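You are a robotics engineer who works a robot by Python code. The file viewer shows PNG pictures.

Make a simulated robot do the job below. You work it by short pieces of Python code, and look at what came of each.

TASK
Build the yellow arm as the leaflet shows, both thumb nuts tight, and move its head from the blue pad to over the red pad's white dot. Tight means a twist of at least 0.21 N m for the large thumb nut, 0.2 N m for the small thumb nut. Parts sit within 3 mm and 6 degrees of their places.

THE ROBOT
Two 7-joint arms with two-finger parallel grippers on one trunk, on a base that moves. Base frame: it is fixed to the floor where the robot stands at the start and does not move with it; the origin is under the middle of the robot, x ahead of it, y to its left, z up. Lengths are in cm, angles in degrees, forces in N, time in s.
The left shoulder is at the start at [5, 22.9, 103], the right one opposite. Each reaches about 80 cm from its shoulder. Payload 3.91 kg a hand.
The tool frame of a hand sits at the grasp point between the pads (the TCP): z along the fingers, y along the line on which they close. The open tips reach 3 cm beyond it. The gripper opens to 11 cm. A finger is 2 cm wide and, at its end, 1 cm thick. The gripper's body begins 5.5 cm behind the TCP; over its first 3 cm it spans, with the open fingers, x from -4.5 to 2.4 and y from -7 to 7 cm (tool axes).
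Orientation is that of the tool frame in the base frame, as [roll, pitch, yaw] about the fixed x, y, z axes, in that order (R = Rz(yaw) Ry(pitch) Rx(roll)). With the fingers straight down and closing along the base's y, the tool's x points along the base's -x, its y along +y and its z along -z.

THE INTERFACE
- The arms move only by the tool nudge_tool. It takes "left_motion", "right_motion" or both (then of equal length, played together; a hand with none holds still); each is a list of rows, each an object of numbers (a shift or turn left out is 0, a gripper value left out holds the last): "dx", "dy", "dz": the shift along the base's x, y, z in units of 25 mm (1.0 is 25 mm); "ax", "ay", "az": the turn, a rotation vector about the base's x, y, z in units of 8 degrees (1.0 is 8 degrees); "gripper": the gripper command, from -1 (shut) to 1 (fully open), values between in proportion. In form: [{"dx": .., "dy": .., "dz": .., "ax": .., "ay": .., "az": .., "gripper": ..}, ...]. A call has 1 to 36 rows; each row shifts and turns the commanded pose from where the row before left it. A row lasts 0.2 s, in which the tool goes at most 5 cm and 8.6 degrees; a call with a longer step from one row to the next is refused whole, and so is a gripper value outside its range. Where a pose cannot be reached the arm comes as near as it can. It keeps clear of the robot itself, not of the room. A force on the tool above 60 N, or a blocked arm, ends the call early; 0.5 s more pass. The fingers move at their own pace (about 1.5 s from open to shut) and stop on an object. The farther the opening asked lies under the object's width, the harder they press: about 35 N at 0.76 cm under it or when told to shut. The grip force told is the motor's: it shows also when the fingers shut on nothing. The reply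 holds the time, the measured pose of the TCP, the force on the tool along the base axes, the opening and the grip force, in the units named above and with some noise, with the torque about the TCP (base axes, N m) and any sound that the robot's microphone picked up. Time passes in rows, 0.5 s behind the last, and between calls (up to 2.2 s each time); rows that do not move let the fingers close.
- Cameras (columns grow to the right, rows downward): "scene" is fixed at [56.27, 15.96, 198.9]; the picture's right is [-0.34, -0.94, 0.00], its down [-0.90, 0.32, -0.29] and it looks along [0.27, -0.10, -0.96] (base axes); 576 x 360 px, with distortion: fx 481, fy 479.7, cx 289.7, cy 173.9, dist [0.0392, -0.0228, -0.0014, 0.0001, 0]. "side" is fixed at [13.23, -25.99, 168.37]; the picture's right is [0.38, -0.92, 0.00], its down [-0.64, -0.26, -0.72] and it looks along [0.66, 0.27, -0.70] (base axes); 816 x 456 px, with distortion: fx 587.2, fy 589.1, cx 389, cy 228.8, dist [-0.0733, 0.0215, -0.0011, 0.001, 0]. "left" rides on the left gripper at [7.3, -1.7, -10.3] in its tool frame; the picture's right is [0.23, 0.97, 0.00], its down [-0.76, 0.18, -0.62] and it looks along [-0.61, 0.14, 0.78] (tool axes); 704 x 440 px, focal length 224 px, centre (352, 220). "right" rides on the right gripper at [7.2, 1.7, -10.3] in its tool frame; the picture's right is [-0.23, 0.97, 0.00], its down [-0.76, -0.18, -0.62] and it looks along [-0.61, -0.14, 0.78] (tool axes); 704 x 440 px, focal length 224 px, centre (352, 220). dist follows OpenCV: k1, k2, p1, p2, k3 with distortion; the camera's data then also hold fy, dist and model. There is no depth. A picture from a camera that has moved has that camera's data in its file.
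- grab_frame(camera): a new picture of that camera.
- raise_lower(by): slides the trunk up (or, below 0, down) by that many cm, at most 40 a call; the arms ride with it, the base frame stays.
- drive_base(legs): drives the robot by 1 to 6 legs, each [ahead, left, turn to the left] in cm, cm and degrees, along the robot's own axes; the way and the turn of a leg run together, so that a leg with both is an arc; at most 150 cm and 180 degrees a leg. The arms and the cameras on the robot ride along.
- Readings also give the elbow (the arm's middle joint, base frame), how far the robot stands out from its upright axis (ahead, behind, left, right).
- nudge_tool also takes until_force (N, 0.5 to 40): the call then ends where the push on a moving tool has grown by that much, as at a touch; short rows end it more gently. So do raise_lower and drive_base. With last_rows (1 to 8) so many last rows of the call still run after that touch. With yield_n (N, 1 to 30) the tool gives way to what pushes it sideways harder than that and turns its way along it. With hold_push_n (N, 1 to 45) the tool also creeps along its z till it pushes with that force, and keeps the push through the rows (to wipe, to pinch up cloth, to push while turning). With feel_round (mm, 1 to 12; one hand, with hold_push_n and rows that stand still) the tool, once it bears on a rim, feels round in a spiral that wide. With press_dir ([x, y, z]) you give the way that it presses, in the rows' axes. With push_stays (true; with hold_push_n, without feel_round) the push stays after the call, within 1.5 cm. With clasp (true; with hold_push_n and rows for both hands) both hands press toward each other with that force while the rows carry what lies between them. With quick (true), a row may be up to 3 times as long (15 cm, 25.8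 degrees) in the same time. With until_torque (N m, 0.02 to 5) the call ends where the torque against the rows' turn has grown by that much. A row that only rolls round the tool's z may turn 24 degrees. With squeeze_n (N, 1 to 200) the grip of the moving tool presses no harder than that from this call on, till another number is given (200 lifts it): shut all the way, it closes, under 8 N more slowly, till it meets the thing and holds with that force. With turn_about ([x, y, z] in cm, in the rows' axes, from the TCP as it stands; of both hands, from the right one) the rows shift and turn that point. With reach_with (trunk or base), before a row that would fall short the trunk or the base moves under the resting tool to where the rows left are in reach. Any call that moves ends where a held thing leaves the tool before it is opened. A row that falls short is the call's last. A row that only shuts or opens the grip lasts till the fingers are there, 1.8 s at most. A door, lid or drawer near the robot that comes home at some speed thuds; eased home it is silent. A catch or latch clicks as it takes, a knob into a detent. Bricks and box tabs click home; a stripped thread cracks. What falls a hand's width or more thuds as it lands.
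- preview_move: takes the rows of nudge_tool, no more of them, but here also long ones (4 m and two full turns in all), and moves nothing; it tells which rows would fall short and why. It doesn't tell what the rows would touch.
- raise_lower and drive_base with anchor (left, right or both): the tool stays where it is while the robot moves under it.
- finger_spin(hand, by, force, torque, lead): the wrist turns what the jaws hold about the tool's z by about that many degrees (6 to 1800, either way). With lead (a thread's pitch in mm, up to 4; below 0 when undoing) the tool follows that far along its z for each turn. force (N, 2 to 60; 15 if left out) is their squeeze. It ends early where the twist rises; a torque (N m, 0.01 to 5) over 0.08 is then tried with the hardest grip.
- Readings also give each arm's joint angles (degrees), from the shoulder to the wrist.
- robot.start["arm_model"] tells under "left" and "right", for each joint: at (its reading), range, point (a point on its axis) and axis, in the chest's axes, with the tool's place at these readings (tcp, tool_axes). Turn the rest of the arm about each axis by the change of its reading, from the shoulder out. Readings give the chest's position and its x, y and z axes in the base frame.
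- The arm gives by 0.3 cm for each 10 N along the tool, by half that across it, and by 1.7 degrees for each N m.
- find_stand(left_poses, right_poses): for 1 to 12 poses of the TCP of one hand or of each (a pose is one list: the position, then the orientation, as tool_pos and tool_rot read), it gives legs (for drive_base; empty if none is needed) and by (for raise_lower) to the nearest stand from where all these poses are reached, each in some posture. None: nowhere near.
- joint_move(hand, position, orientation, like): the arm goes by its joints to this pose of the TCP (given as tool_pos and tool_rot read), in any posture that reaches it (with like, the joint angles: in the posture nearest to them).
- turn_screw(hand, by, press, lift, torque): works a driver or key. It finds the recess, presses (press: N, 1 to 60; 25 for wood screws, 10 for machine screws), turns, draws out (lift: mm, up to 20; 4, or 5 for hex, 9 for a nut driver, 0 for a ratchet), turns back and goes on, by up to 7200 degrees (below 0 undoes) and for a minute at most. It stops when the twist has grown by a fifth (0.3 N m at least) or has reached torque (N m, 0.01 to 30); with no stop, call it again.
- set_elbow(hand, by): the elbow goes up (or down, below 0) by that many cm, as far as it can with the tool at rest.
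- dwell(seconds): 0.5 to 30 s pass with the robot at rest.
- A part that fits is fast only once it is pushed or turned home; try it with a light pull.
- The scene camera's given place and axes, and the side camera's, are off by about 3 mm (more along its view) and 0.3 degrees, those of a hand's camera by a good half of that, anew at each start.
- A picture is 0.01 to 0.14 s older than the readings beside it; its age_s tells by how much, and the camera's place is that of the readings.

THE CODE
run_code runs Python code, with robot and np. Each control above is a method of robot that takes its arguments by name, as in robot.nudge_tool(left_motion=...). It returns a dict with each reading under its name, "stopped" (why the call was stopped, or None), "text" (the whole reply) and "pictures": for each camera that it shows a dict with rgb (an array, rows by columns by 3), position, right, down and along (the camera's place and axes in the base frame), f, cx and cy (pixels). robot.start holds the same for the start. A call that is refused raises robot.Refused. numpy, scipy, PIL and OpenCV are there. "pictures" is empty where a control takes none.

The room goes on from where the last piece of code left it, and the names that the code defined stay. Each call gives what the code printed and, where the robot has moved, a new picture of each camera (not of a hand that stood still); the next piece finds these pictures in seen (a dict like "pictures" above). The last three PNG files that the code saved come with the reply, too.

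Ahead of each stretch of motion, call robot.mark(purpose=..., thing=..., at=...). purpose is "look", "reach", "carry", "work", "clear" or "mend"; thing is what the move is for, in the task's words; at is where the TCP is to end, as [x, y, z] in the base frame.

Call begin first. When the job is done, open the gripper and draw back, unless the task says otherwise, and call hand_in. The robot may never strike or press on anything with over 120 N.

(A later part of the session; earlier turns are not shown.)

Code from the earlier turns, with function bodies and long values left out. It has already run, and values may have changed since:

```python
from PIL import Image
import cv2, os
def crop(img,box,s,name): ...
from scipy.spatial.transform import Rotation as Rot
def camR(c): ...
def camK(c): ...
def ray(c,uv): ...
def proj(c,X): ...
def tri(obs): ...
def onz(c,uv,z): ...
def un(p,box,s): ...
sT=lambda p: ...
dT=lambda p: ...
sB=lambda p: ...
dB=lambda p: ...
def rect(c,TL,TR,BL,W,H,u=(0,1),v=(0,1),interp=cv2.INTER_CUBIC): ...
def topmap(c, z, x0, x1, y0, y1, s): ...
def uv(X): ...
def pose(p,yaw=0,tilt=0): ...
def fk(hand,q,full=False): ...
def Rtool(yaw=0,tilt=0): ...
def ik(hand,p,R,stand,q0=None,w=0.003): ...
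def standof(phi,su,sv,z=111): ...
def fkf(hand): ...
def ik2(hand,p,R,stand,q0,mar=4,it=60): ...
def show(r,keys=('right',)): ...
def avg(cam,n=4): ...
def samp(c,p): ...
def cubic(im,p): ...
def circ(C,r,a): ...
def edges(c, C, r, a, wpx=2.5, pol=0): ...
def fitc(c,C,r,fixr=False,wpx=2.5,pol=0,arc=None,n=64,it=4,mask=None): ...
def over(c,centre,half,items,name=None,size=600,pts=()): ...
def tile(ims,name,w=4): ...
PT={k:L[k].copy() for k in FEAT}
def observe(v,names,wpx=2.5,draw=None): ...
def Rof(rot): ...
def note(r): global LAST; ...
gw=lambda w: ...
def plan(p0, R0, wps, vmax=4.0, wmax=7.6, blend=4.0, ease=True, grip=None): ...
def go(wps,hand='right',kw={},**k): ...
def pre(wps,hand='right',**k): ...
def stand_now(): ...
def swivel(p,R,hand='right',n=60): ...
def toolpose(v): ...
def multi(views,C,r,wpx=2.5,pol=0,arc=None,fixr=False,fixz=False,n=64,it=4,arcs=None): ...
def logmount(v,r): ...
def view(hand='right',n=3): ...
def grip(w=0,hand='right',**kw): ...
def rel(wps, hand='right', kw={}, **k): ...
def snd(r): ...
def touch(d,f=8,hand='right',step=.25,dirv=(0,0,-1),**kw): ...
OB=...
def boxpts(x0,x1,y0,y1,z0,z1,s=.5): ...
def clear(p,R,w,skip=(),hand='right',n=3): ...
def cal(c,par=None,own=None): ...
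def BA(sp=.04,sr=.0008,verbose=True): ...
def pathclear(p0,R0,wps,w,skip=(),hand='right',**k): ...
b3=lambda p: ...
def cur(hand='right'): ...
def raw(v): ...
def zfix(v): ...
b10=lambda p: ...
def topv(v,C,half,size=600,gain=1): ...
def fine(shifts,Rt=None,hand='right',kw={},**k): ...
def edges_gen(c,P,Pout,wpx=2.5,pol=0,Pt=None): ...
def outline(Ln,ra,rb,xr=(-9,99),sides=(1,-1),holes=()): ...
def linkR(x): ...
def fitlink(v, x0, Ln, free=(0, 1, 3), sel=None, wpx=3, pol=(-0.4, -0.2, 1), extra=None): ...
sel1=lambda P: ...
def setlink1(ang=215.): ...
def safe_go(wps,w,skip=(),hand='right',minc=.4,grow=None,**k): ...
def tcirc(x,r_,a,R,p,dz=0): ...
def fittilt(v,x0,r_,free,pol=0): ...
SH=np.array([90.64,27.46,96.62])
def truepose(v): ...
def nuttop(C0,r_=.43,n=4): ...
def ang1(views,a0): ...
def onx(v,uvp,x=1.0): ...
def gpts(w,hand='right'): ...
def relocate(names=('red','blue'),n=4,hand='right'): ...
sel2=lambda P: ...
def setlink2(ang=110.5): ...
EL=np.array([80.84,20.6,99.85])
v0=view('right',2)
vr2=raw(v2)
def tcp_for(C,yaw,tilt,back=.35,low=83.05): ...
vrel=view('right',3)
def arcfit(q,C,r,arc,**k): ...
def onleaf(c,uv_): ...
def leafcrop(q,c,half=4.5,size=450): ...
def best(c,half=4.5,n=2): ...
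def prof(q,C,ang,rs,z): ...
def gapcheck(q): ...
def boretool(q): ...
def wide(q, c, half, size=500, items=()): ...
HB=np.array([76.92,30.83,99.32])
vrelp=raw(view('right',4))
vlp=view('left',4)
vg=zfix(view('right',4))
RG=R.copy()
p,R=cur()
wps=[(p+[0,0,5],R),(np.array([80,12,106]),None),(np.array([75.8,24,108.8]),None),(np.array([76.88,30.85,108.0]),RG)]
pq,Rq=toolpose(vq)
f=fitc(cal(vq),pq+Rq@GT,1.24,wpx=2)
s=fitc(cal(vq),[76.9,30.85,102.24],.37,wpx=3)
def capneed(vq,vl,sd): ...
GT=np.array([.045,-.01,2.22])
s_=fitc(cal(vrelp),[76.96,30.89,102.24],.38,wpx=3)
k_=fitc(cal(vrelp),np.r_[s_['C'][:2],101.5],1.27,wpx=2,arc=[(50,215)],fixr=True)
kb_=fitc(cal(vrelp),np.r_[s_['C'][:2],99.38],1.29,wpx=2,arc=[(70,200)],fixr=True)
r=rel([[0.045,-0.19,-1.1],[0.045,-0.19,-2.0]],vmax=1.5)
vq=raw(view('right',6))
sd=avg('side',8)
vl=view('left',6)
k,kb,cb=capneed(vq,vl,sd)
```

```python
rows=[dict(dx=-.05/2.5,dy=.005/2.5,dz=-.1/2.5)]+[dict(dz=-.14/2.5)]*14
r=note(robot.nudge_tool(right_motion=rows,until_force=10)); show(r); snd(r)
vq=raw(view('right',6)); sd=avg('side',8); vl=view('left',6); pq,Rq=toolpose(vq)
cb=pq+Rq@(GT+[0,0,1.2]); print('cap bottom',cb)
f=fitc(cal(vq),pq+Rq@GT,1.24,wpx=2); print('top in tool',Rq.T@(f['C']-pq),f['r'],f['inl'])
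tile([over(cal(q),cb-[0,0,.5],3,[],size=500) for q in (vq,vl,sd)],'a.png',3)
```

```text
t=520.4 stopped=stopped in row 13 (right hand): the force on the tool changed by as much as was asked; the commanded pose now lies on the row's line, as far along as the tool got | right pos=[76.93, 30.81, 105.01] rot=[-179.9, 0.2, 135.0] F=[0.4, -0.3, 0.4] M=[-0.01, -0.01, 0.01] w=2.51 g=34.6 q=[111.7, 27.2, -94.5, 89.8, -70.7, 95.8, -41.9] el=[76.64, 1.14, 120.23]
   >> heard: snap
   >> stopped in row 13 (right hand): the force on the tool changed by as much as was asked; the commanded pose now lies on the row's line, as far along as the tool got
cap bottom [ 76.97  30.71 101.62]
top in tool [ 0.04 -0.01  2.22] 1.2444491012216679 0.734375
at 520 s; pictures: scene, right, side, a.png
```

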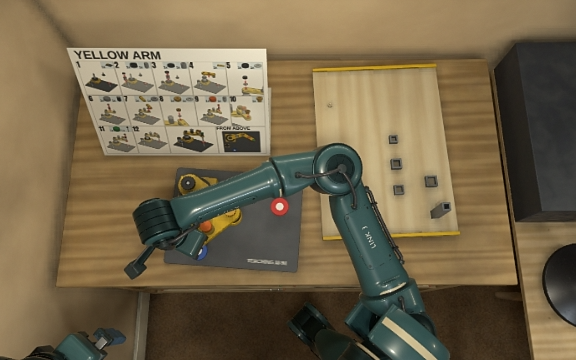

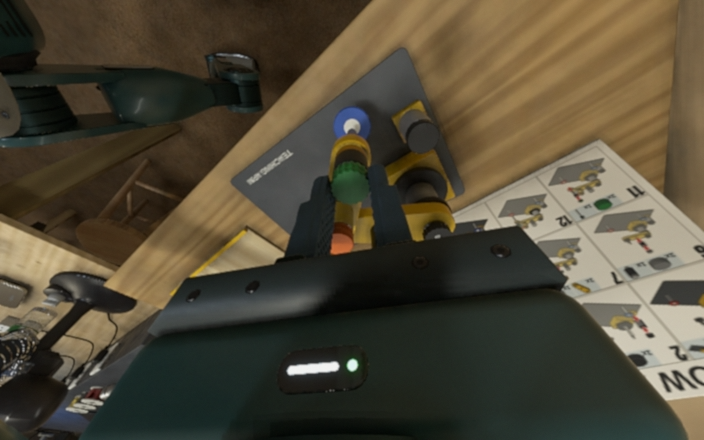

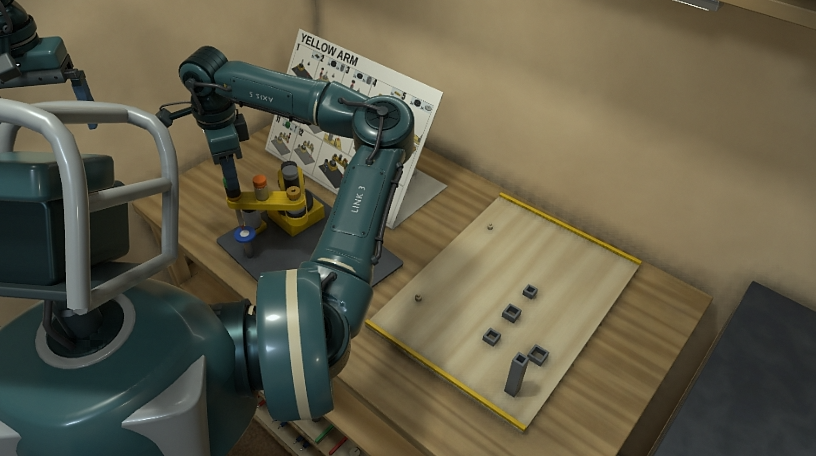

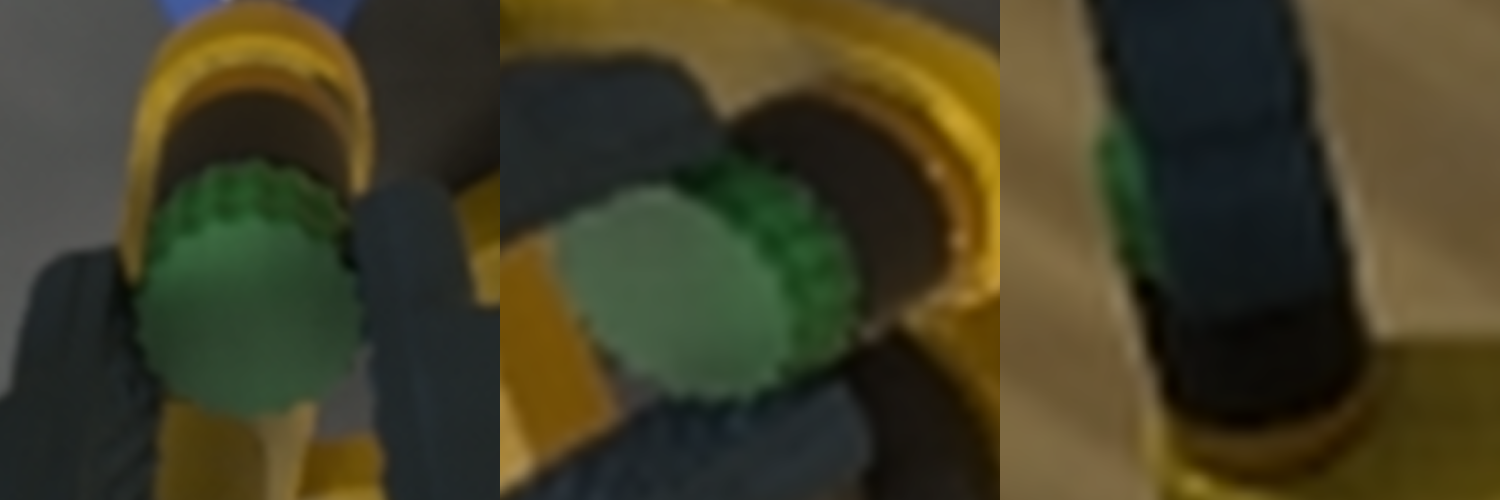

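```python
robot.mark(purpose='reach',thing='head of the yellow arm',at=[76.93,30.83,101.85])
r=grip(3.5); snd(r)
vh0=raw(view('right',8)); pq,Rq=toolpose(vh0)
f=fitc(cal(vh0),pq+Rq@GT,1.24,wpx=3); print('cap top in tool',Rq.T@(f['C']-pq),f['C'],f['inl'])
r=rel([[0,0,-3.12]],vmax=1.5,kw=dict(until_force=5))
vh=raw(view('right',8)); pq,Rq=toolpose(vh); print(pq)
f=fitc(cal(vh),np.r_[f['C'][:2],f['C'][2]],1.24,wpx=3); print('cap top in tool',Rq.T@(f['C']-pq),f['C'],f['inl'])
sd=avg('side',8); vl=view('left',6)
tile([over(cal(q),HB+[0,0,1],3.5,[],size=500) for q in (vh,vl,sd)],'a.png',3)
```

```text
t=521.4 stopped=None | right pos=[76.72, 30.71, 104.97] rot=[-179.8, 0.2, 135.0] F=[0.5, 0.0, -0.6] M=[-0.03, -0.02, 0.03] w=3.49 g=0.1 q=[111.6, 27.3, -94.5, 89.9, -70.8, 95.7, -41.8] el=[76.78, 0.8, 120.47]
cap top in tool [-0.06 -0.03  2.22] [ 76.99  30.65 102.76] 0.640625
t=523.1 stopped=None | right pos=[76.89, 30.68, 101.71] rot=[-179.8, 0.2, 135.0] F=[-0.2, -0.2, -1.0] M=[-0.01, 0.0, -0.02] w=3.49 g=0.0 q=[108.8, 28.1, -95.9, 92.4, -73.4, 92.7, -40.9] el=[77.41, 1.1, 118.91]
[ 76.91  30.68 101.71]
cap top in tool [ 0.03  0.05 -1.04] [ 76.93  30.74 102.76] 0.609375
at 523 s; pictures: scene, right, side, a.png
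```

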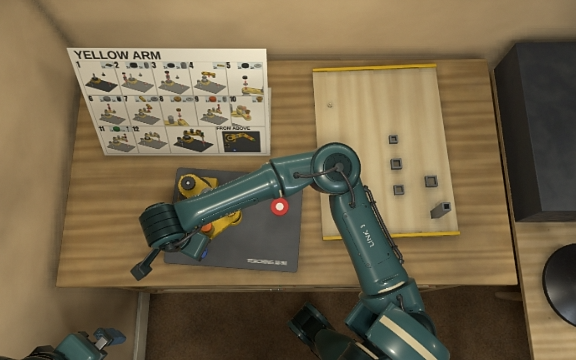

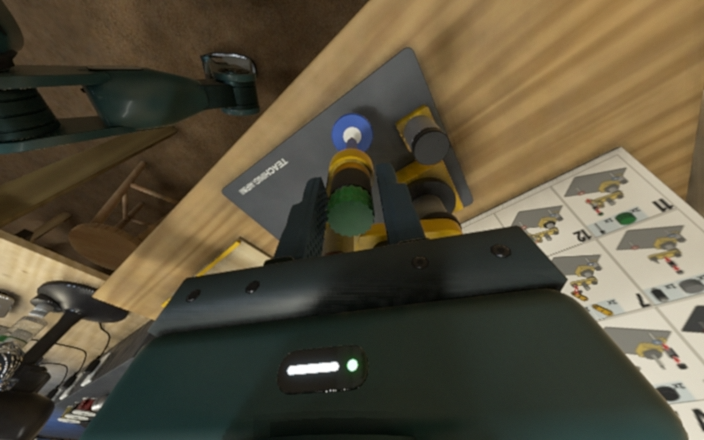

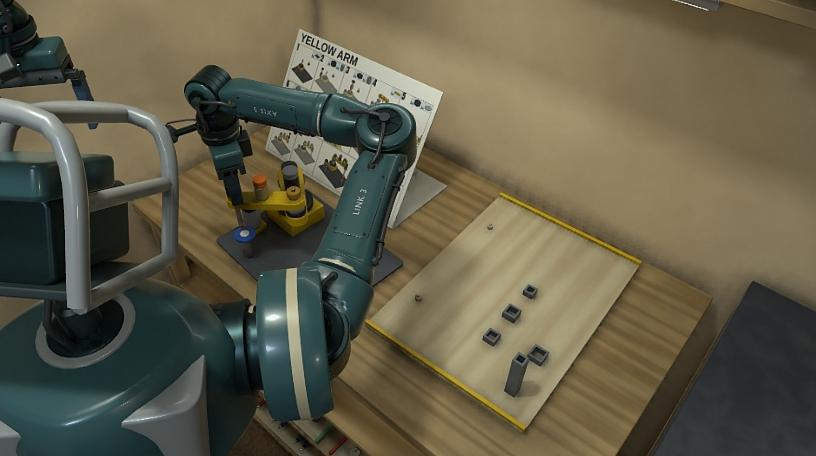

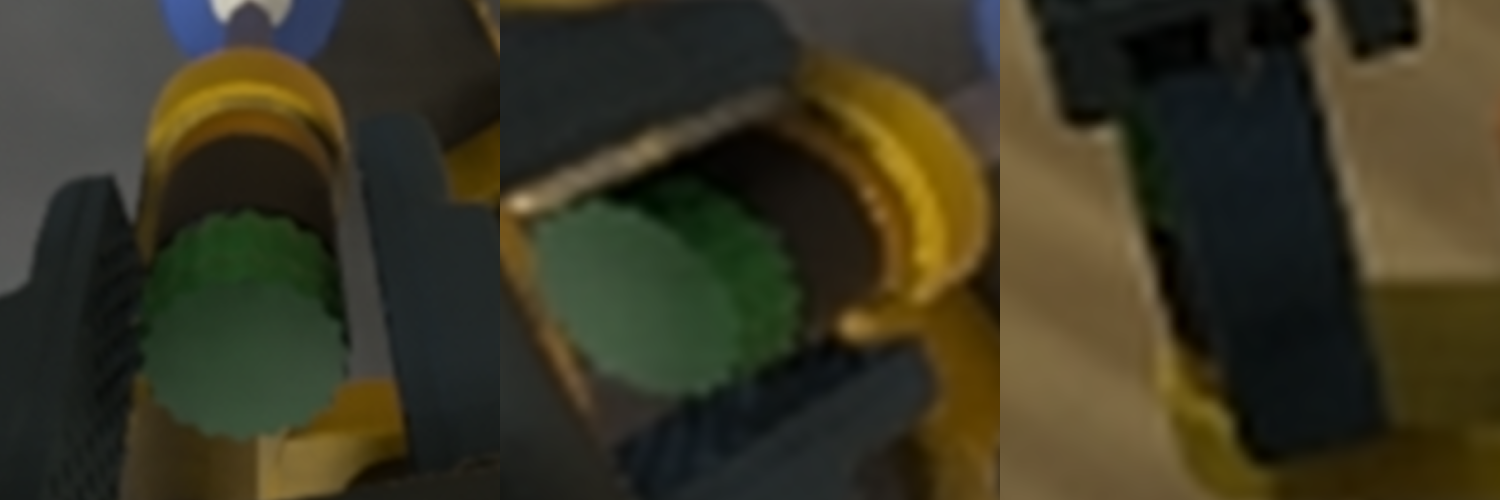

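```python
def knurl(q,C,r,arc=None,Ns=range(8,26)):
    cq=cal(q); f=fitc(cq,C,r,wpx=2.5,arc=arc); C=f['C']
    a=np.radians(np.arange(0,360,1.0) if arc is None else np.concatenate([np.arange(p_,q_,1.0) for p_,q_ in arc]))
    s=0
    for rr in (f['r']-.06,f['r'],f['r']+.06):
        P=proj(cq,circ(C,rr,a)).astype(np.float32); s=s+cv2.remap(q['f32'],P[None,:,0].copy(),P[None,:,1].copy(),cv2.INTER_CUBIC)[0]
    Pc=proj(cq,circ(C,f['r']*.7,a)).astype(np.float32); inner=cv2.remap(q['f32'],Pc[None,:,0].copy(),Pc[None,:,1].copy(),cv2.INTER_LINEAR)[0]
    from scipy.ndimage import gaussian_filter1d as gf
    dd=-np.linalg.norm(s/3-gf(inner,5,axis=0),axis=1); dd=dd-gf(dd,12); dd/=np.sqrt(gf(dd**2,15))+2
    out=[(round(abs(np.mean(dd*np.exp(1j*N*a))),2),N,round(np.degrees(np.angle(np.mean(dd*np.exp(1j*N*a))))/N%(360/N),1)) for N in Ns]
    return C,f['r'],sorted(out,reverse=True)[:2]
ims=[]
for nm in ('v0','V43','V42','vrel','vA','vrelp','vq','vh0'):
    q=raw(globals()[nm]); ims.append(topv(q,np.r_[SH[:2],96.6],2.4,300,1.6))
for nm in ('v0','vrel','vr2','vA','vq','vh0','vlp','vl'):
    q=raw(globals()[nm]); ims.append(topv(q,np.r_[EL[:2],100.15],2.0,300,1.2))
tile(ims,'a.png',4)
RED=PT['red']; print(RED,SH,EL)
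def ik_arm(H,L1=11.96,L2=10.98):
    d=H[:2]-SH[:2]; D=np.linalg.norm(d); c=(D*D-L1*L1-L2*L2)/(2*L1*L2); rel_=-np.arccos(c)
    return np.degrees(np.arctan2(d[1],d[0])-np.arctan2(L2*np.sin(rel_),L1+L2*np.cos(rel_)))%360,np.degrees(rel_)
def fk_arm(a,b,L1=11.96,L2=10.98):
    a=np.radians(a); b=np.radians(b); return SH[:2]+L1*np.array([np.cos(a),np.sin(a)])+L2*np.array([np.cos(a+b),np.sin(a+b)])
H0=np.array([76.94,30.80]); J0=np.array(ik_arm(H0)); J1=np.array(ik_arm(RED)); print(J0,J1)
```

```text
[80.37  9.86 89.23] [90.64 27.46 96.62] [80.84 20.6  99.85]
[ 215.29 -104.27] [265.84 -54.75]
at 523 s; pictures: a.png
```

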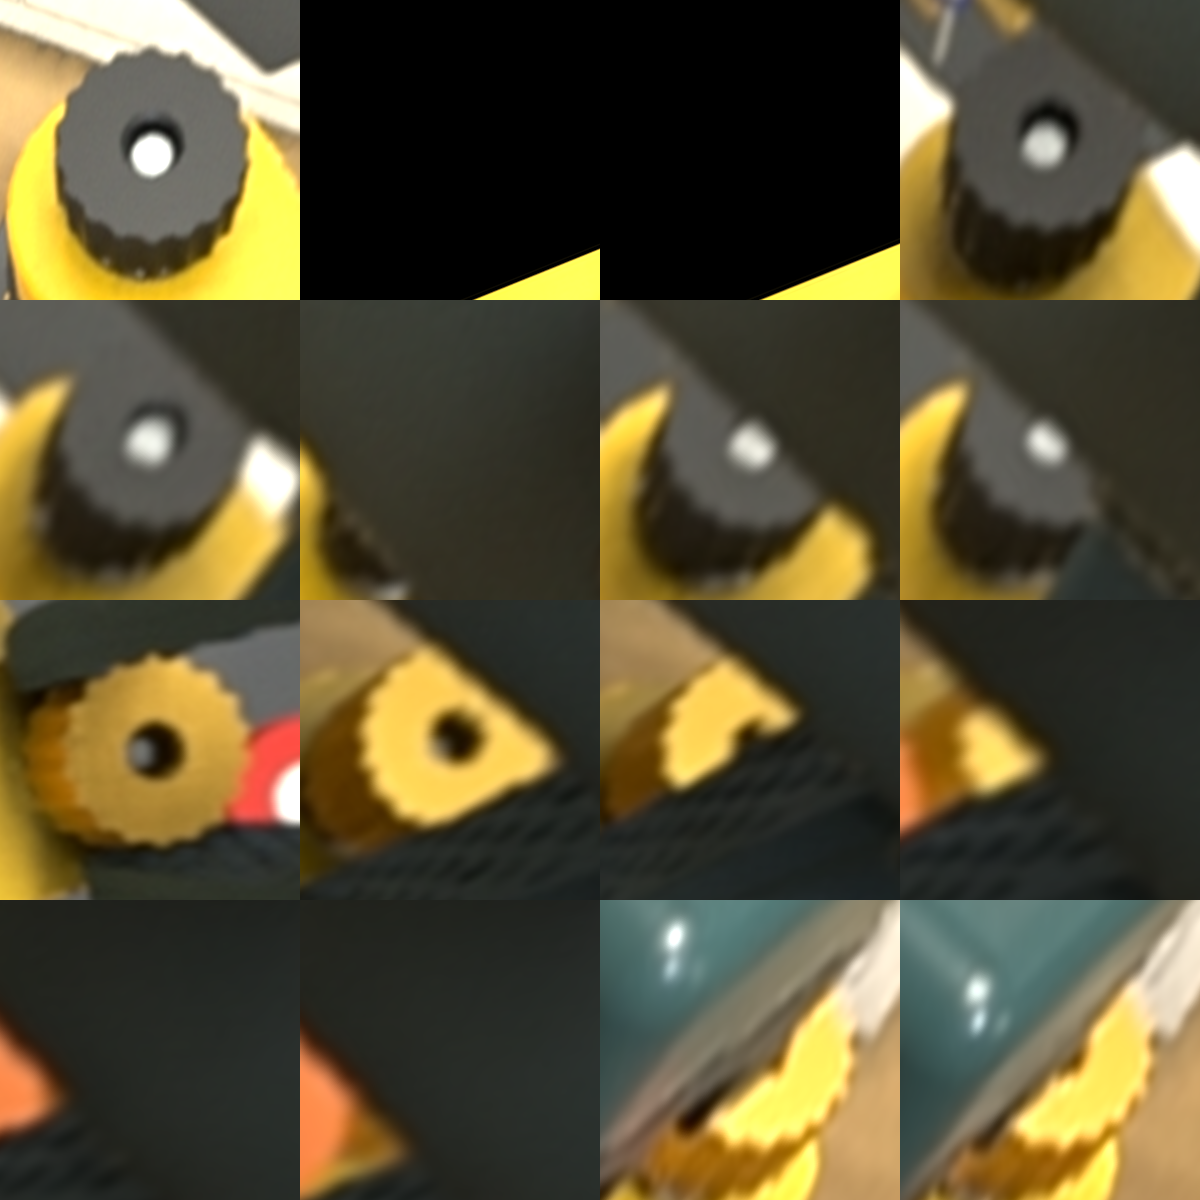

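```python
print('large v0',knurl(raw(v0),np.r_[SH[:2],96.6],1.5))
print('large vrel',knurl(raw(vrel),np.r_[SH[:2]+[.1,.05],96.6],1.5,arc=[(130,250)]))
print('small v0',knurl(raw(v0),np.r_[EL[:2]+[0,-.1],100.15],1.22))
print('small vrel',knurl(raw(vrel),np.r_[EL[:2]+[.15,-.1],100.15],1.22,arc=[(30,190)]))
print('small vr2',knurl(raw(vr2),np.r_[EL[:2]+[.1,-.1],100.15],1.22,arc=[(20,120)]))
r=grip(0); snd(r)
robot.mark(purpose='work',thing='head of the yellow arm',at=[80.37,9.86,101.7])
def arcrows(t0,t1,n,yaw_tot=70,corr=(0,0),ease=(True,True)):
    w=np.ones(n)
    if ease[0]: w[0]=.4; w[1]=.75
    if ease[1]: w[-1]=.35; w[-2]=.7
    ts=t0+(t1-t0)*np.r_[0,np.cumsum(w)]/w.sum(); P=np.array([fk_arm(*(J0+(J1-J0)*t)) for t in ts])+np.outer((ts-t0)/(t1-t0),corr); dP=np.diff(P,axis=0)
    return [dict(dx=float(d[0]/2.5),dy=float(d[1]/2.5),az=float(yaw_tot*dt/8)) for d,dt in zip(dP,np.diff(ts))]
print(robot.preview_move(right_motion=arcrows(0,1,30))['text'])
r=note(robot.nudge_tool(right_motion=arcrows(0,.2,10),until_force=25)); show(r); snd(r)
vq=raw(view('right',6)); sd=avg('side',6); vl=view('left',6)
print(fk_arm(*(J0+(J1-J0)*.2)))
```

```text
large v0 (array([90.72, 27.43, 96.6 ]), np.float64(1.5482128272027575), [(np.float64(0.48), 18, np.float64(19.7)), (np.float64(0.14), 15, np.float64(11.0))])
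large vrel (array([90.99, 27.45, 96.6 ]), np.float64(1.6048856292563796), [(np.float64(0.4), 19, np.float64(8.1)), (np.float64(0.37), 20, np.float64(16.7))])
small v0 (array([ 80.82,  20.51, 100.15]), np.float64(1.2407613793127235), [(np.float64(0.5), 18, np.float64(3.8)), (np.float64(0.15), 9, np.float64(31.4))])
small vrel (array([ 80.98,  20.6 , 100.15]), np.float64(1.1748252363095257), [(np.float64(0.48), 17, np.float64(19.0)), (np.float64(0.46), 16, np.float64(14.0))])
small vr2 (array([ 80.86,  20.57, 100.15]), np.float64(1.1659235828593641), [(np.float64(0.52), 17, np.float64(19.3)), (np.float64(0.52), 16, np.float64(16.0))])
t=523.7 stopped=None | right pos=[76.89, 30.68, 101.72] rot=[-179.8, 0.2, 135.0] F=[-0.7, -0.1, -0.2] M=[0.0, -0.01, 0.0] w=2.54 g=34.7 q=[108.8, 28.1, -95.9, 92.4, -73.4, 92.7, -40.9] el=[77.41, 1.1, 118.91]
every row is in reach
t=526.2 stopped=None | right pos=[75.04, 27.25, 101.9] rot=[179.9, 0.1, 148.9] F=[0.0, 1.4, -0.9] M=[0.04, -0.05, -0.05] w=2.53 g=35.6 q=[108.9, 34.6, -93.9, 102.5, -73.6, 93.3, -50.7] el=[77.32, -2.54, 118.48]
[75.03 27.23]
at 526 s; pictures: scene, right, side
```

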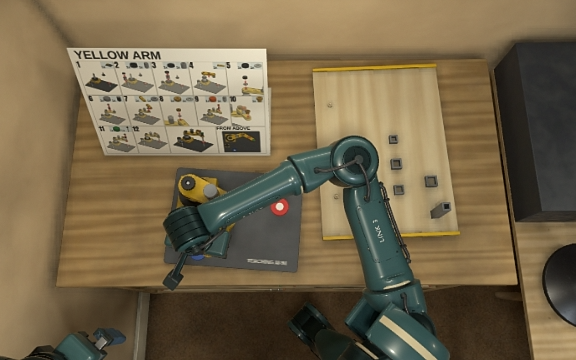

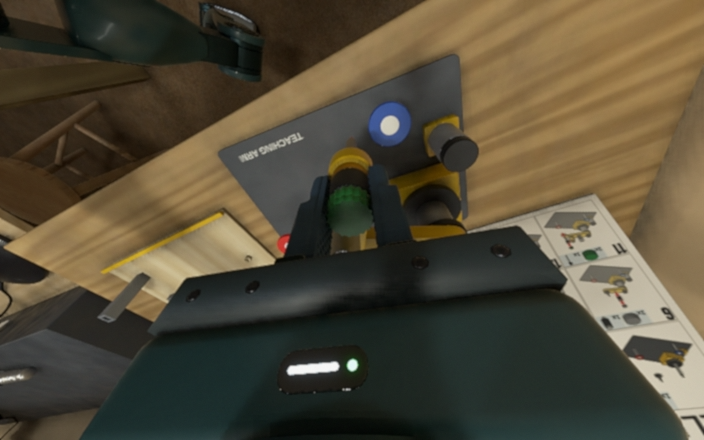

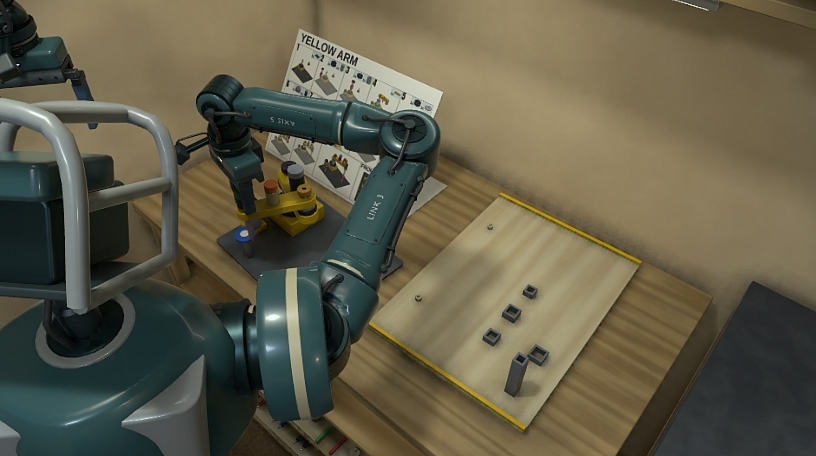

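```python
r=note(robot.nudge_tool(right_motion=arcrows(.2,1,32),until_force=25)); show(r); snd(r)
vq=raw(view('right',8)); sd=avg('side',8); vl=view('left',8); sc=avg('scene',8); pq,Rq=toolpose(vq); print(pq)
tipm=pq+Rq@np.array([0,0,11.45])
tile([over(cal(q),RED+[0,0,1],3.5,[(RED,.9),[tipm]],size=450) for q in (vq,sd,vl,sc)],'a.png',2)
```

```text
t=534.5 stopped=None | right pos=[80.31, 9.81, 101.85] rot=[179.9, 0.1, -155.1] F=[-1.4, 0.4, -1.0] M=[0.01, 0.0, -0.02] w=2.53 g=34.9 q=[107.4, 66.6, -90.0, 114.5, -76.9, 101.6, -125.3] el=[73.33, -18.76, 114.62]
[ 80.3    9.63 101.82]
at 535 s; pictures: scene, right, side, a.png
```

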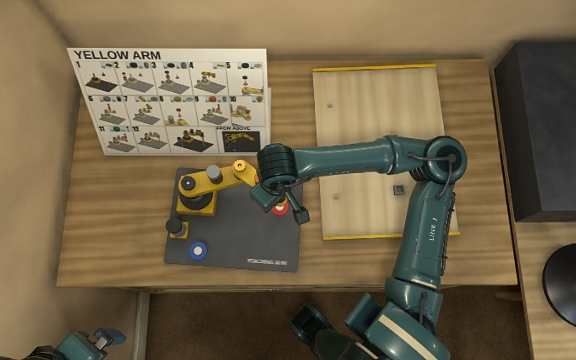

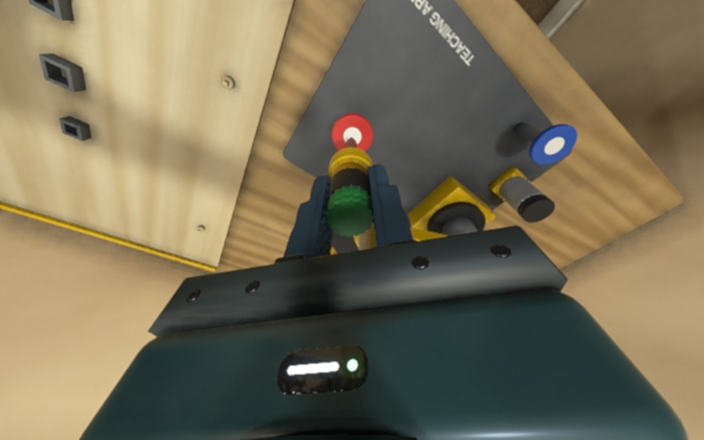

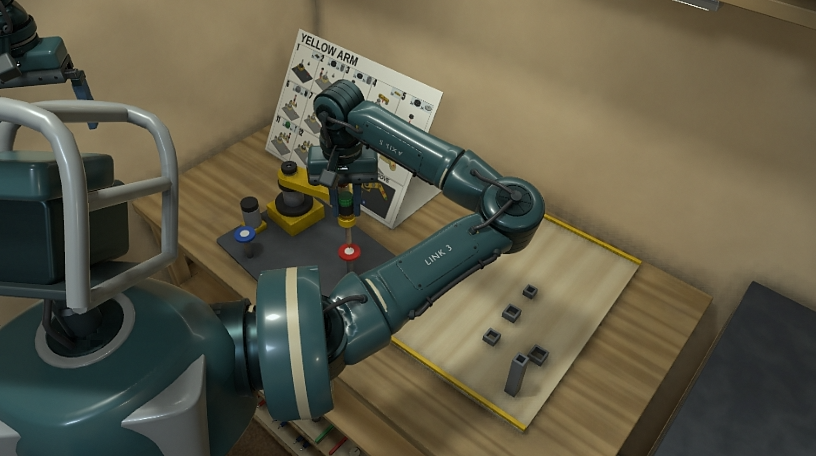

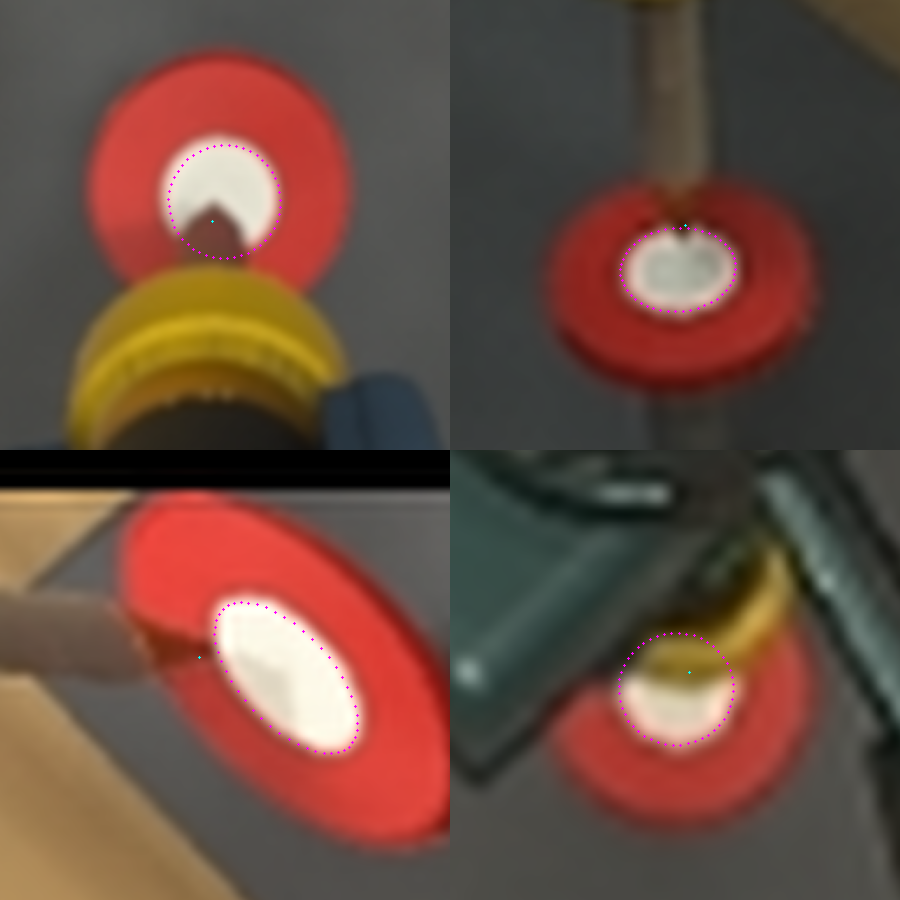

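```python
def uncrop(c,centre,half,size,xy):
    p=proj(c,centre)[0]; hp=max(6,np.linalg.norm(proj(c,np.array(centre)+half*camR(c)[0])[0]-p)); s=size/(2*hp); return p+(np.array(xy)-size/2)/s
obs=[]
for q,xy in ((vq,(214,201)),(sd,(684-450,241)),(vl,(218,651-450))):
    c=cal(q); f=fitc(c,RED,.92,wpx=2.5,arc=[(100,330)] if q is vq else None); print(q['cam'],f['C']-RED,round(f['r'],2),round(f['inl'],2))
    px=uncrop(c,RED+[0,0,1],3.5,450,xy); c2=dict(c); c2['position']=np.array(c['position'])-(f['C']-RED); obs.append((c2,px))
X,res=tri(obs); print('tip',X,'minus dot',X-RED,res)
ng=fitc(cal(vq),pq+Rq@np.array([0,0,-1.0]),1.24,wpx=3); print('cap',ng['C'])
ELn=np.r_[SH[:2]+11.96*np.array([np.cos(np.radians(265.8)),np.sin(np.radians(265.8))]),100.15]
f=fitc(cal(sc),ELn,1.22,wpx=2.5); print('elbow nut',f['C'],np.degrees(np.arctan2(*(f['C'][:2]-SH[:2])[::-1]))%360)
```

```text
right [-0.07 -0.1   0.  ] 0.93 0.98
side [-0.01 -0.04  0.  ] 0.89 0.97
left [-0.08  0.01  0.  ] 0.92 1.0
tip [80.18  9.7  90.15] minus dot [-0.19 -0.16  0.92] [0.050920296726038164, 0.0334452118444218, 0.03555339904940831]
cap [ 80.31   9.62 102.82]
elbow nut [ 89.49  15.5  100.15] 264.52919014418865
at 535 s; pictures: none, as the robot has not moved
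```

```python
r=rel([[0.14,0.12,-0.1]],vmax=.1)
vq=raw(view('right',8)); sd=avg('side',8); vl=view('left',8); pq,Rq=toolpose(vq); print(pq)
tile([over(cal(q),RED+[0,0,1],2,[(RED,.9),[RED+[0,0,.9]]],size=450) for q in (vq,sd,vl)],'a.png',3)
f=fitc(cal(vq),RED,.92,wpx=2.5,arc=[(100,330)]); g=fitc(cal(vq),pq+Rq@np.array([0,0,-1.0]),1.24,wpx=3); print('dot',f['C'],'cap',g['C'],g['C']-f['C'])
```

```text
t=535.6 stopped=None | right pos=[80.38, 9.77, 101.91] rot=[-179.7, -0.2, -155.1] F=[-3.2, -2.6, -0.2] M=[-0.12, 0.09, -0.01] w=2.53 g=34.7 q=[107.4, 66.1, -90.0, 114.1, -76.9, 101.8, -125.3] el=[73.1, -18.33, 114.19]
[ 80.35   9.94 101.8 ]
dot [80.28  9.98 89.23] cap [ 80.36   9.95 102.8 ] [ 0.08 -0.04 13.57]
at 536 s; pictures: scene, side, a.png
```

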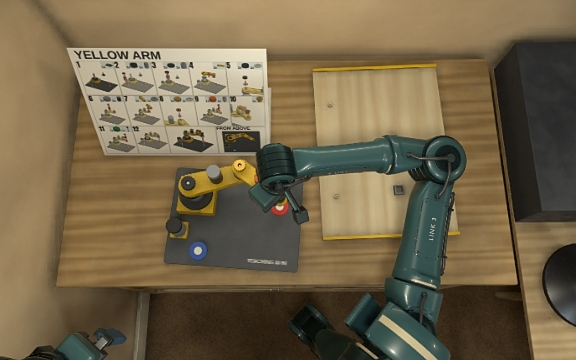

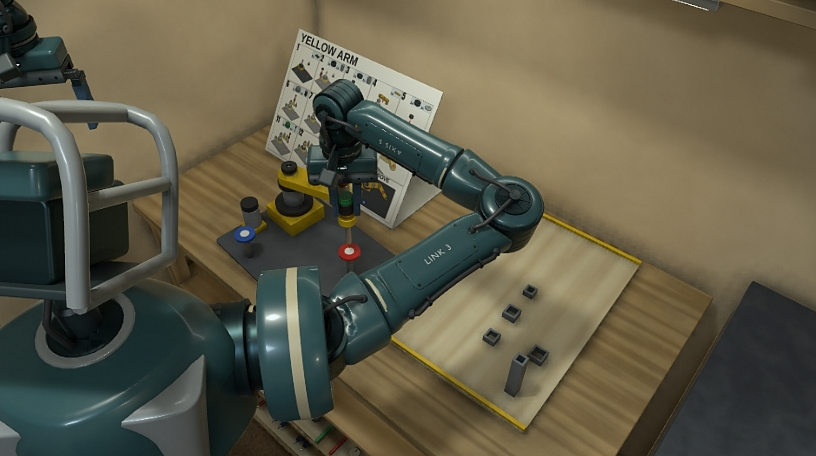

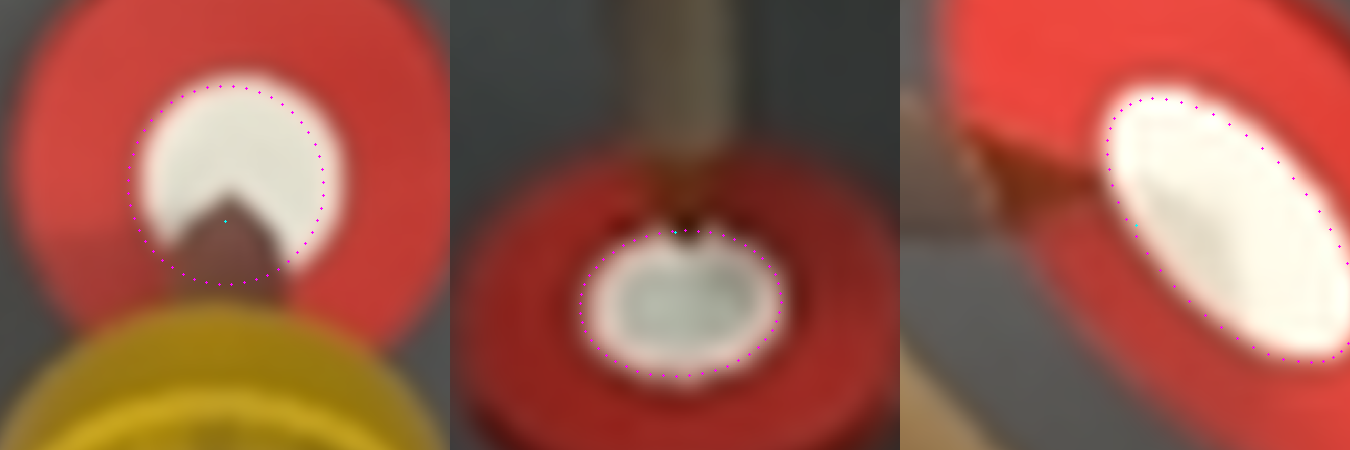

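```python
robot.mark(purpose='clear',thing='head of the yellow arm',at=[78,8,110])
r=grip(4.0); snd(r)
vq=raw(view('right',8)); sd=avg('side',8); vl=view('left',8); pq,Rq=toolpose(vq); print(pq)
tile([over(cal(q),RED+[0,0,1],2,[],size=450) for q in (vq,sd,vl)]+[over(cal(q),RED+[0,0,10.5],3.5,[],size=450) for q in (vq,sd,vl)],'a.png',3)
f=fitc(cal(vq),RED,.92,wpx=2.5,arc=[(100,330)]); g=fitc(cal(vq),np.r_[f['C'][:2],102.76],1.24,wpx=3); print('dot',f['C'],'cap',g['C'],g['C']-f['C'])
```

```text
t=536.3 stopped=None | right pos=[80.46, 9.95, 101.8] rot=[179.9, 0.2, -155.1] F=[0.3, 0.2, 0.7] M=[0.03, -0.01, 0.01] w=4.02 g=0.1 q=[107.3, 66.4, -89.9, 114.2, -77.0, 101.4, -125.3] el=[72.98, -18.67, 114.5]
[ 80.49   9.95 101.77]
dot [80.36  9.92 89.23] cap [ 80.3    9.83 102.76] [-0.06 -0.08 13.53]
at 536 s; pictures: scene, right, side, a.png
```

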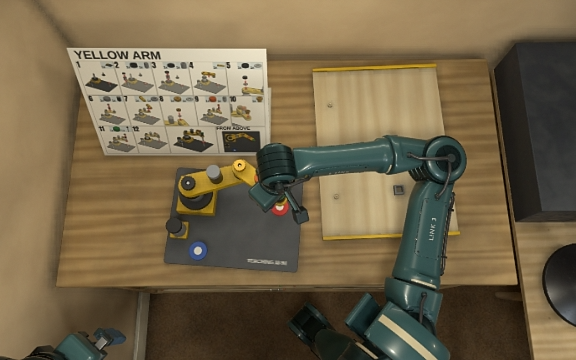

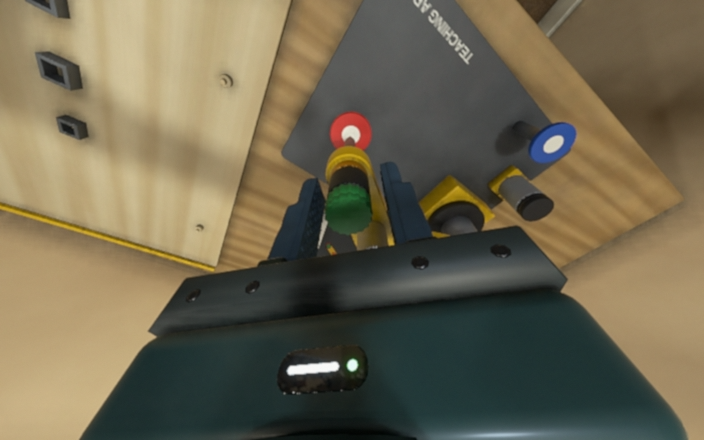

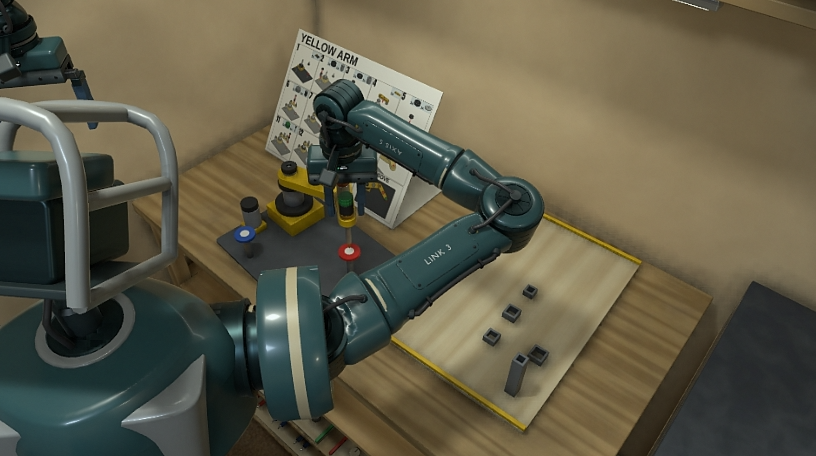

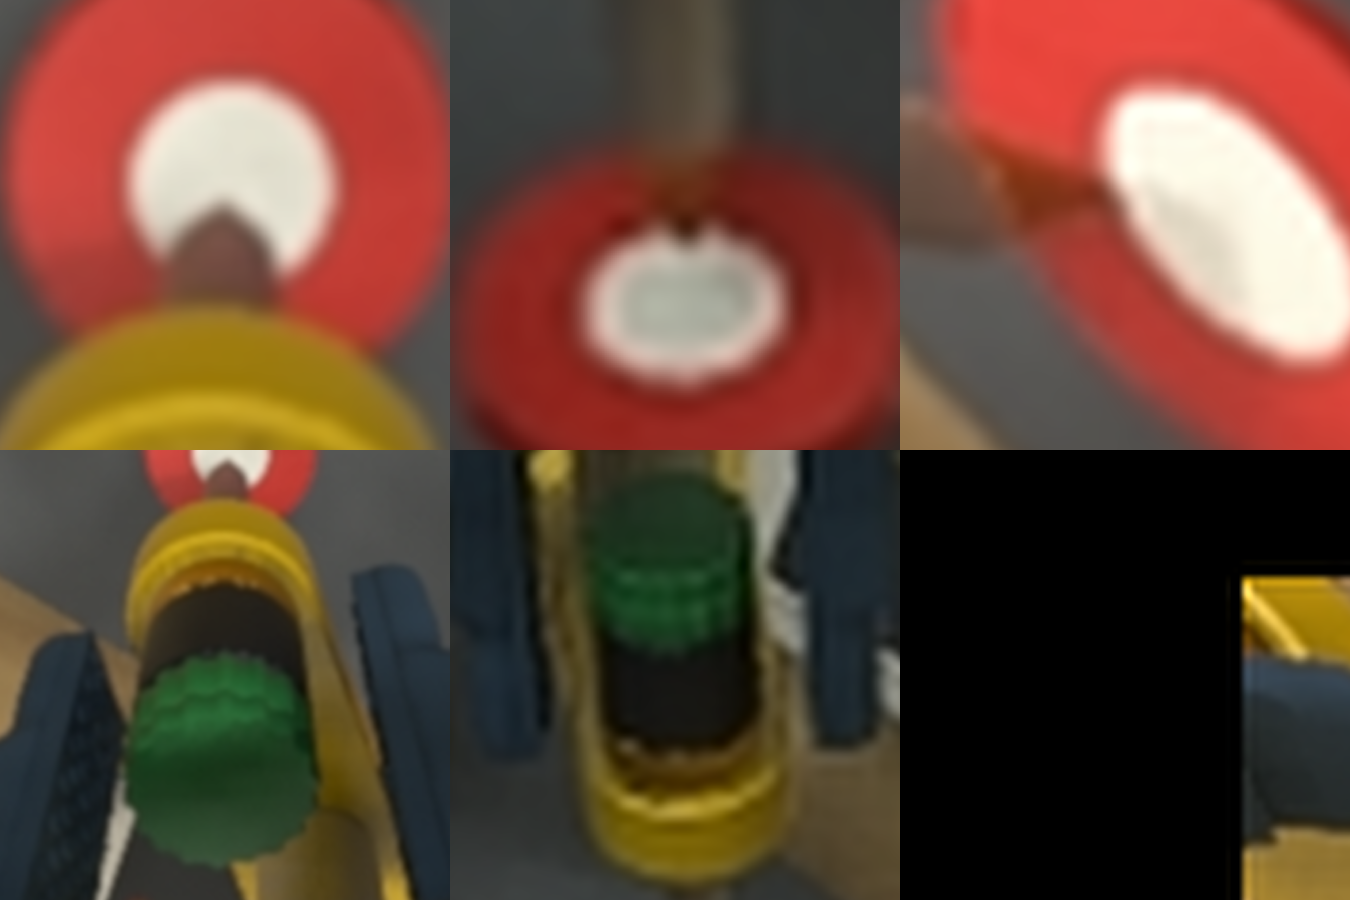

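```python
vl=view('left',16); sd=avg('side',16); sc=avg('scene',16)
ims=[]
for nm in ('L5','L6','L7','vlp','vl'):
    q=raw(globals()[nm]); ims.append(topv(q,np.r_[SH[:2],96.6],2.4,360,1.6))
    try: print(nm,q.get('clock'),knurl(q,np.r_[SH[:2]+[-.1,0],96.6],1.53,Ns=[18]))
    except Exception as ex: print(nm,ex)
ELn=np.array([89.49,15.5,100.15])
print(proj(cal(vl),ELn))
ims+=[topv(q,ELn,2.4,360,1.1) for q in (vl,sd,sc)]
tile(ims,'a.png',4)
Image.fromarray(vl['rgb']).save('b.png')
```

```text
L5 214.5 (array([90.64, 27.45, 96.6 ]), np.float64(1.6605243617295888), [(np.float64(0.12), 18, np.float64(8.5))])
L6 277.0 (array([90.14, 27.71, 96.6 ]), np.float64(1.5202295554269583), [(np.float64(0.21), 18, np.float64(19.9))])
L7 294.4 (array([90.13, 27.7 , 96.6 ]), np.float64(1.5289195821967236), [(np.float64(0.17), 18, np.float64(19.8))])
vlp 507.4 (array([90.25, 27.75, 96.6 ]), np.float64(1.3969690295771628), [(np.float64(0.1), 18, np.float64(14.1))])
vl 536.3 (array([90.84, 27.38, 96.6 ]), np.float64(1.5589855695453407), [(np.float64(0.26), 18, np.float64(10.4))])
[[ 40.86 114.72]]
at 536 s; pictures: a.png, b.png
```

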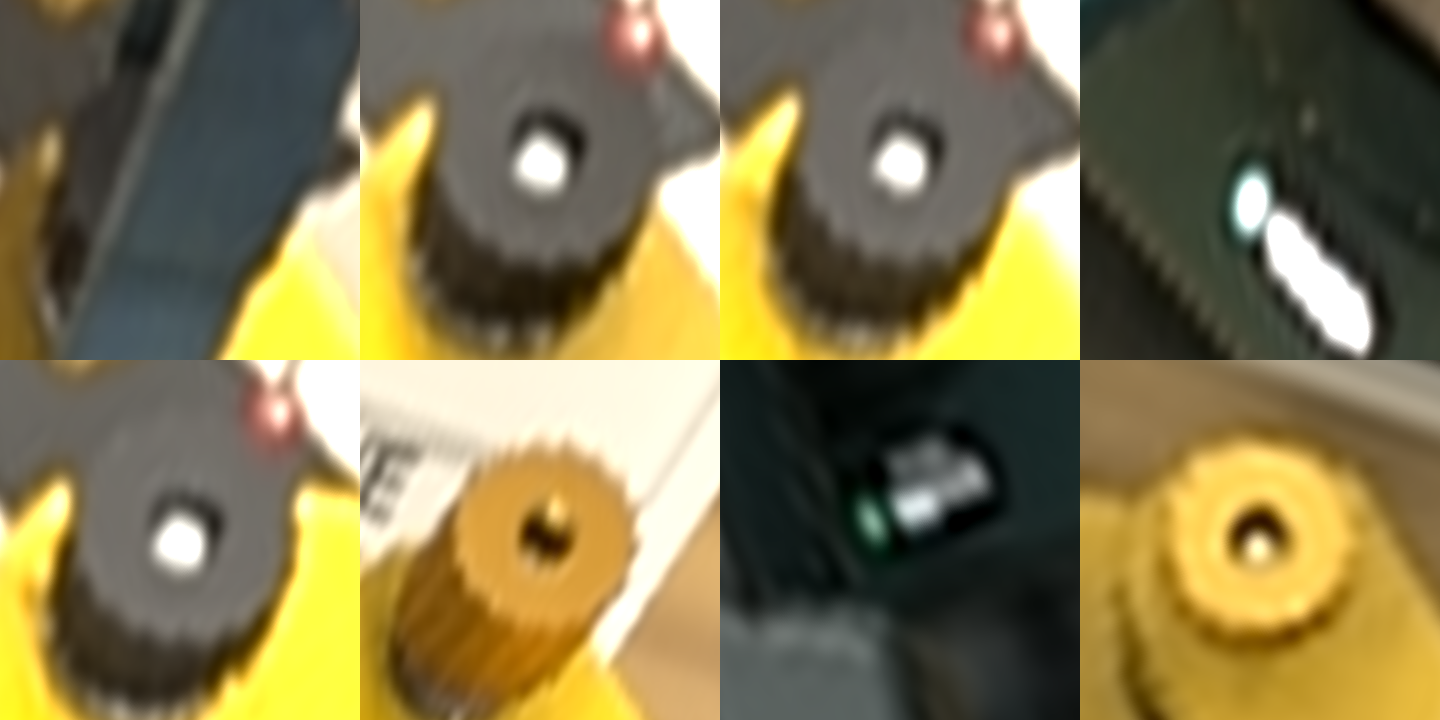

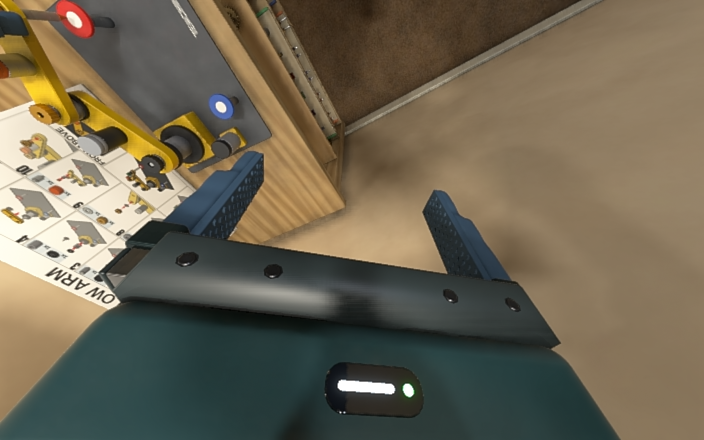

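```python
from scipy.ndimage import gaussian_filter1d as gf
def phase(q,C,r,arc,N=18):
    cq=cal(q); f=fitc(cq,C,r,wpx=1.5,arc=[arc],fixr=True); C2=f['C']
    a=np.radians(np.arange(arc[0],arc[1],1.0)); s=0
    for rr in (r-.07,r,r+.07):
        P=proj(cq,circ(C2,rr,a)).astype(np.float32); s=s+cv2.remap(q['f32'],P[None,:,0].copy(),P[None,:,1].copy(),cv2.INTER_CUBIC)[0].mean(1)
    dd=s-gf(s,10,mode='nearest'); w=np.hanning(len(a))**.5; z=np.sum(w*dd*np.exp(1j*N*a))/np.sum(w)
    return C2.round(2),'strength',round(abs(z)/np.sqrt(np.sum(w*dd**2)/np.sum(w)),2),'phase',round(np.degrees(np.angle(z))/N%(360/N),1)
print('large, before: v0',phase(raw(v0),[90.72,27.43,96.6],1.55,(125,235)))
print('large, before: vrel',phase(raw(vrel),[90.95,27.45,96.6],1.55,(115,225)))
for nm,C in (('L6',[90.95,27.35,96.6]),('L7',[90.95,27.35,96.6]),('vl',[90.8,27.37,96.6])): print('large',nm,phase(raw(globals()[nm]),C,1.55,(110,215)))
print('small, before: vrel',phase(raw(vrel),[80.98,20.53,100.15],1.24,(70,175)))
print('small, before: vr2',phase(raw(vr2),[80.95,20.55,100.15],1.24,(45,130)))
print('small, before: vlp',phase(raw(vlp),[80.9,20.55,100.15],1.24,(140,230)))
print('small, after: vl',phase(raw(vl),[89.55,15.42,100.15],1.24,(95,200)))
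f=fitc(cal(sc),ELn,.36,wpx=2); print('link 1 now',np.degrees(np.arctan2(*(f['C'][:2]-SH[:2])[::-1]))%360, 'before',np.degrees(np.arctan2(*(EL[:2]-SH[:2])[::-1]))%360)
```

```text
large, before: v0 (array([90.76, 27.43, 96.6 ]), 'strength', np.float64(0.7), 'phase', np.float64(0.3))
large, before: vrel (array([90.93, 27.47, 96.6 ]), 'strength', np.float64(0.69), 'phase', np.float64(19.8))
large L6 (array([91.06, 27.31, 96.6 ]), 'strength', np.float64(0.62), 'phase', np.float64(18.4))
large L7 (array([91.09, 27.31, 96.6 ]), 'strength', np.float64(0.67), 'phase', np.float64(19.3))
large vl (array([90.82, 27.34, 96.6 ]), 'strength', np.float64(0.66), 'phase', np.float64(8.9))
small, before: vrel (array([ 81.01,  20.53, 100.15]), 'strength', np.float64(0.65), 'phase', np.float64(4.0))
small, before: vr2 (array([ 80.84,  20.5 , 100.15]), 'strength', np.float64(0.45), 'phase', np.float64(2.6))
small, before: vlp (array([ 80.81,  20.51, 100.15]), 'strength', np.float64(0.61), 'phase', np.float64(5.4))
small, after: vl (array([ 89.55,  15.4 , 100.15]), 'strength', np.float64(0.64), 'phase', np.float64(4.6))
link 1 now 264.93395946154124 before 214.99202019855866
at 536 s; pictures: none, as the robot has not moved
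```

```python
for k in [k for k in OB if k.startswith(('A1_','A2_','Adisc','Astud','Aring','Amot','Anut','Abush','Apin'))]: OB.pop(k)
d1=setlink1(264.9); EL2=SH[:2]+11.96*d1; HD=np.array([80.28,9.76]); d2=(HD-EL2)/np.linalg.norm(HD-EL2)
for i,t in enumerate(np.linspace(0,1,9)): OB['A2_%d'%i]=(*(EL2+11*t*d2),1.85-.3*t,98.5)
OB['Amotor']=(*(SH[:2]+6.2*d1),1.5,100.55); OB['Anut']=(*EL2,1.25,100.15); OB['Amot2']=(*(EL2+5.8*d2),1.2,102.8); OB['Apin']=(*HD,1.3,102.8); OB['Abignut']=(*SH[:2],1.6,96.6)
robot.mark(purpose='reach',thing='large thumb nut',at=[90.64,27.46,98.45])
p,R=cur()
wps=[(p+[0,0,6.3],R),(np.array([85,22,107]),None),(np.r_[SH[:2],104.5],Rtool(-35)),(np.r_[SH[:2],101.5],None)]
r=safe_go(wps,4.0,skip=(),minc=.4,blend=1.8,grow=(4,4.7))
vN=zfix(view('right',6)); p,R=toolpose(vN); print(p)
f=fitc(cal(vN),np.r_[SH[:2],96.6],1.55,wpx=3); print(f['C'],f['r'],f['inl'],R.T@(f['C']-p))
print(phase(vN,f['C'],1.55,(90,200)))
over(cal(vN),f['C'],3.5,[(f['C'],f['r'])],'a.png',size=600)
```

```text
[(0.4, 'finger', 'Apin', 1), (0.6, 'finger', 'Apin', 0)] every row is in reach
t=539.2 stopped=None | right pos=[90.83, 27.37, 101.59] rot=[-179.9, -0.3, 145.1] F=[0.5, 0.4, -0.2] M=[-0.04, 0.02, 0.0] w=4.75 g=0.1 q=[105.0, 28.9, -96.8, 66.2, -77.9, 95.9, -77.5] el=[77.89, 0.5, 117.08]
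[ 90.87  27.37 101.56]
[90.76 27.44 96.6 ] 1.5929738042354438 0.546875 [0.12 0.   4.96]
(array([90.81, 27.36, 96.6 ]), 'strength', np.float64(0.68), 'phase', np.float64(9.6))
at 539 s; pictures: scene, right, side, a.png
```

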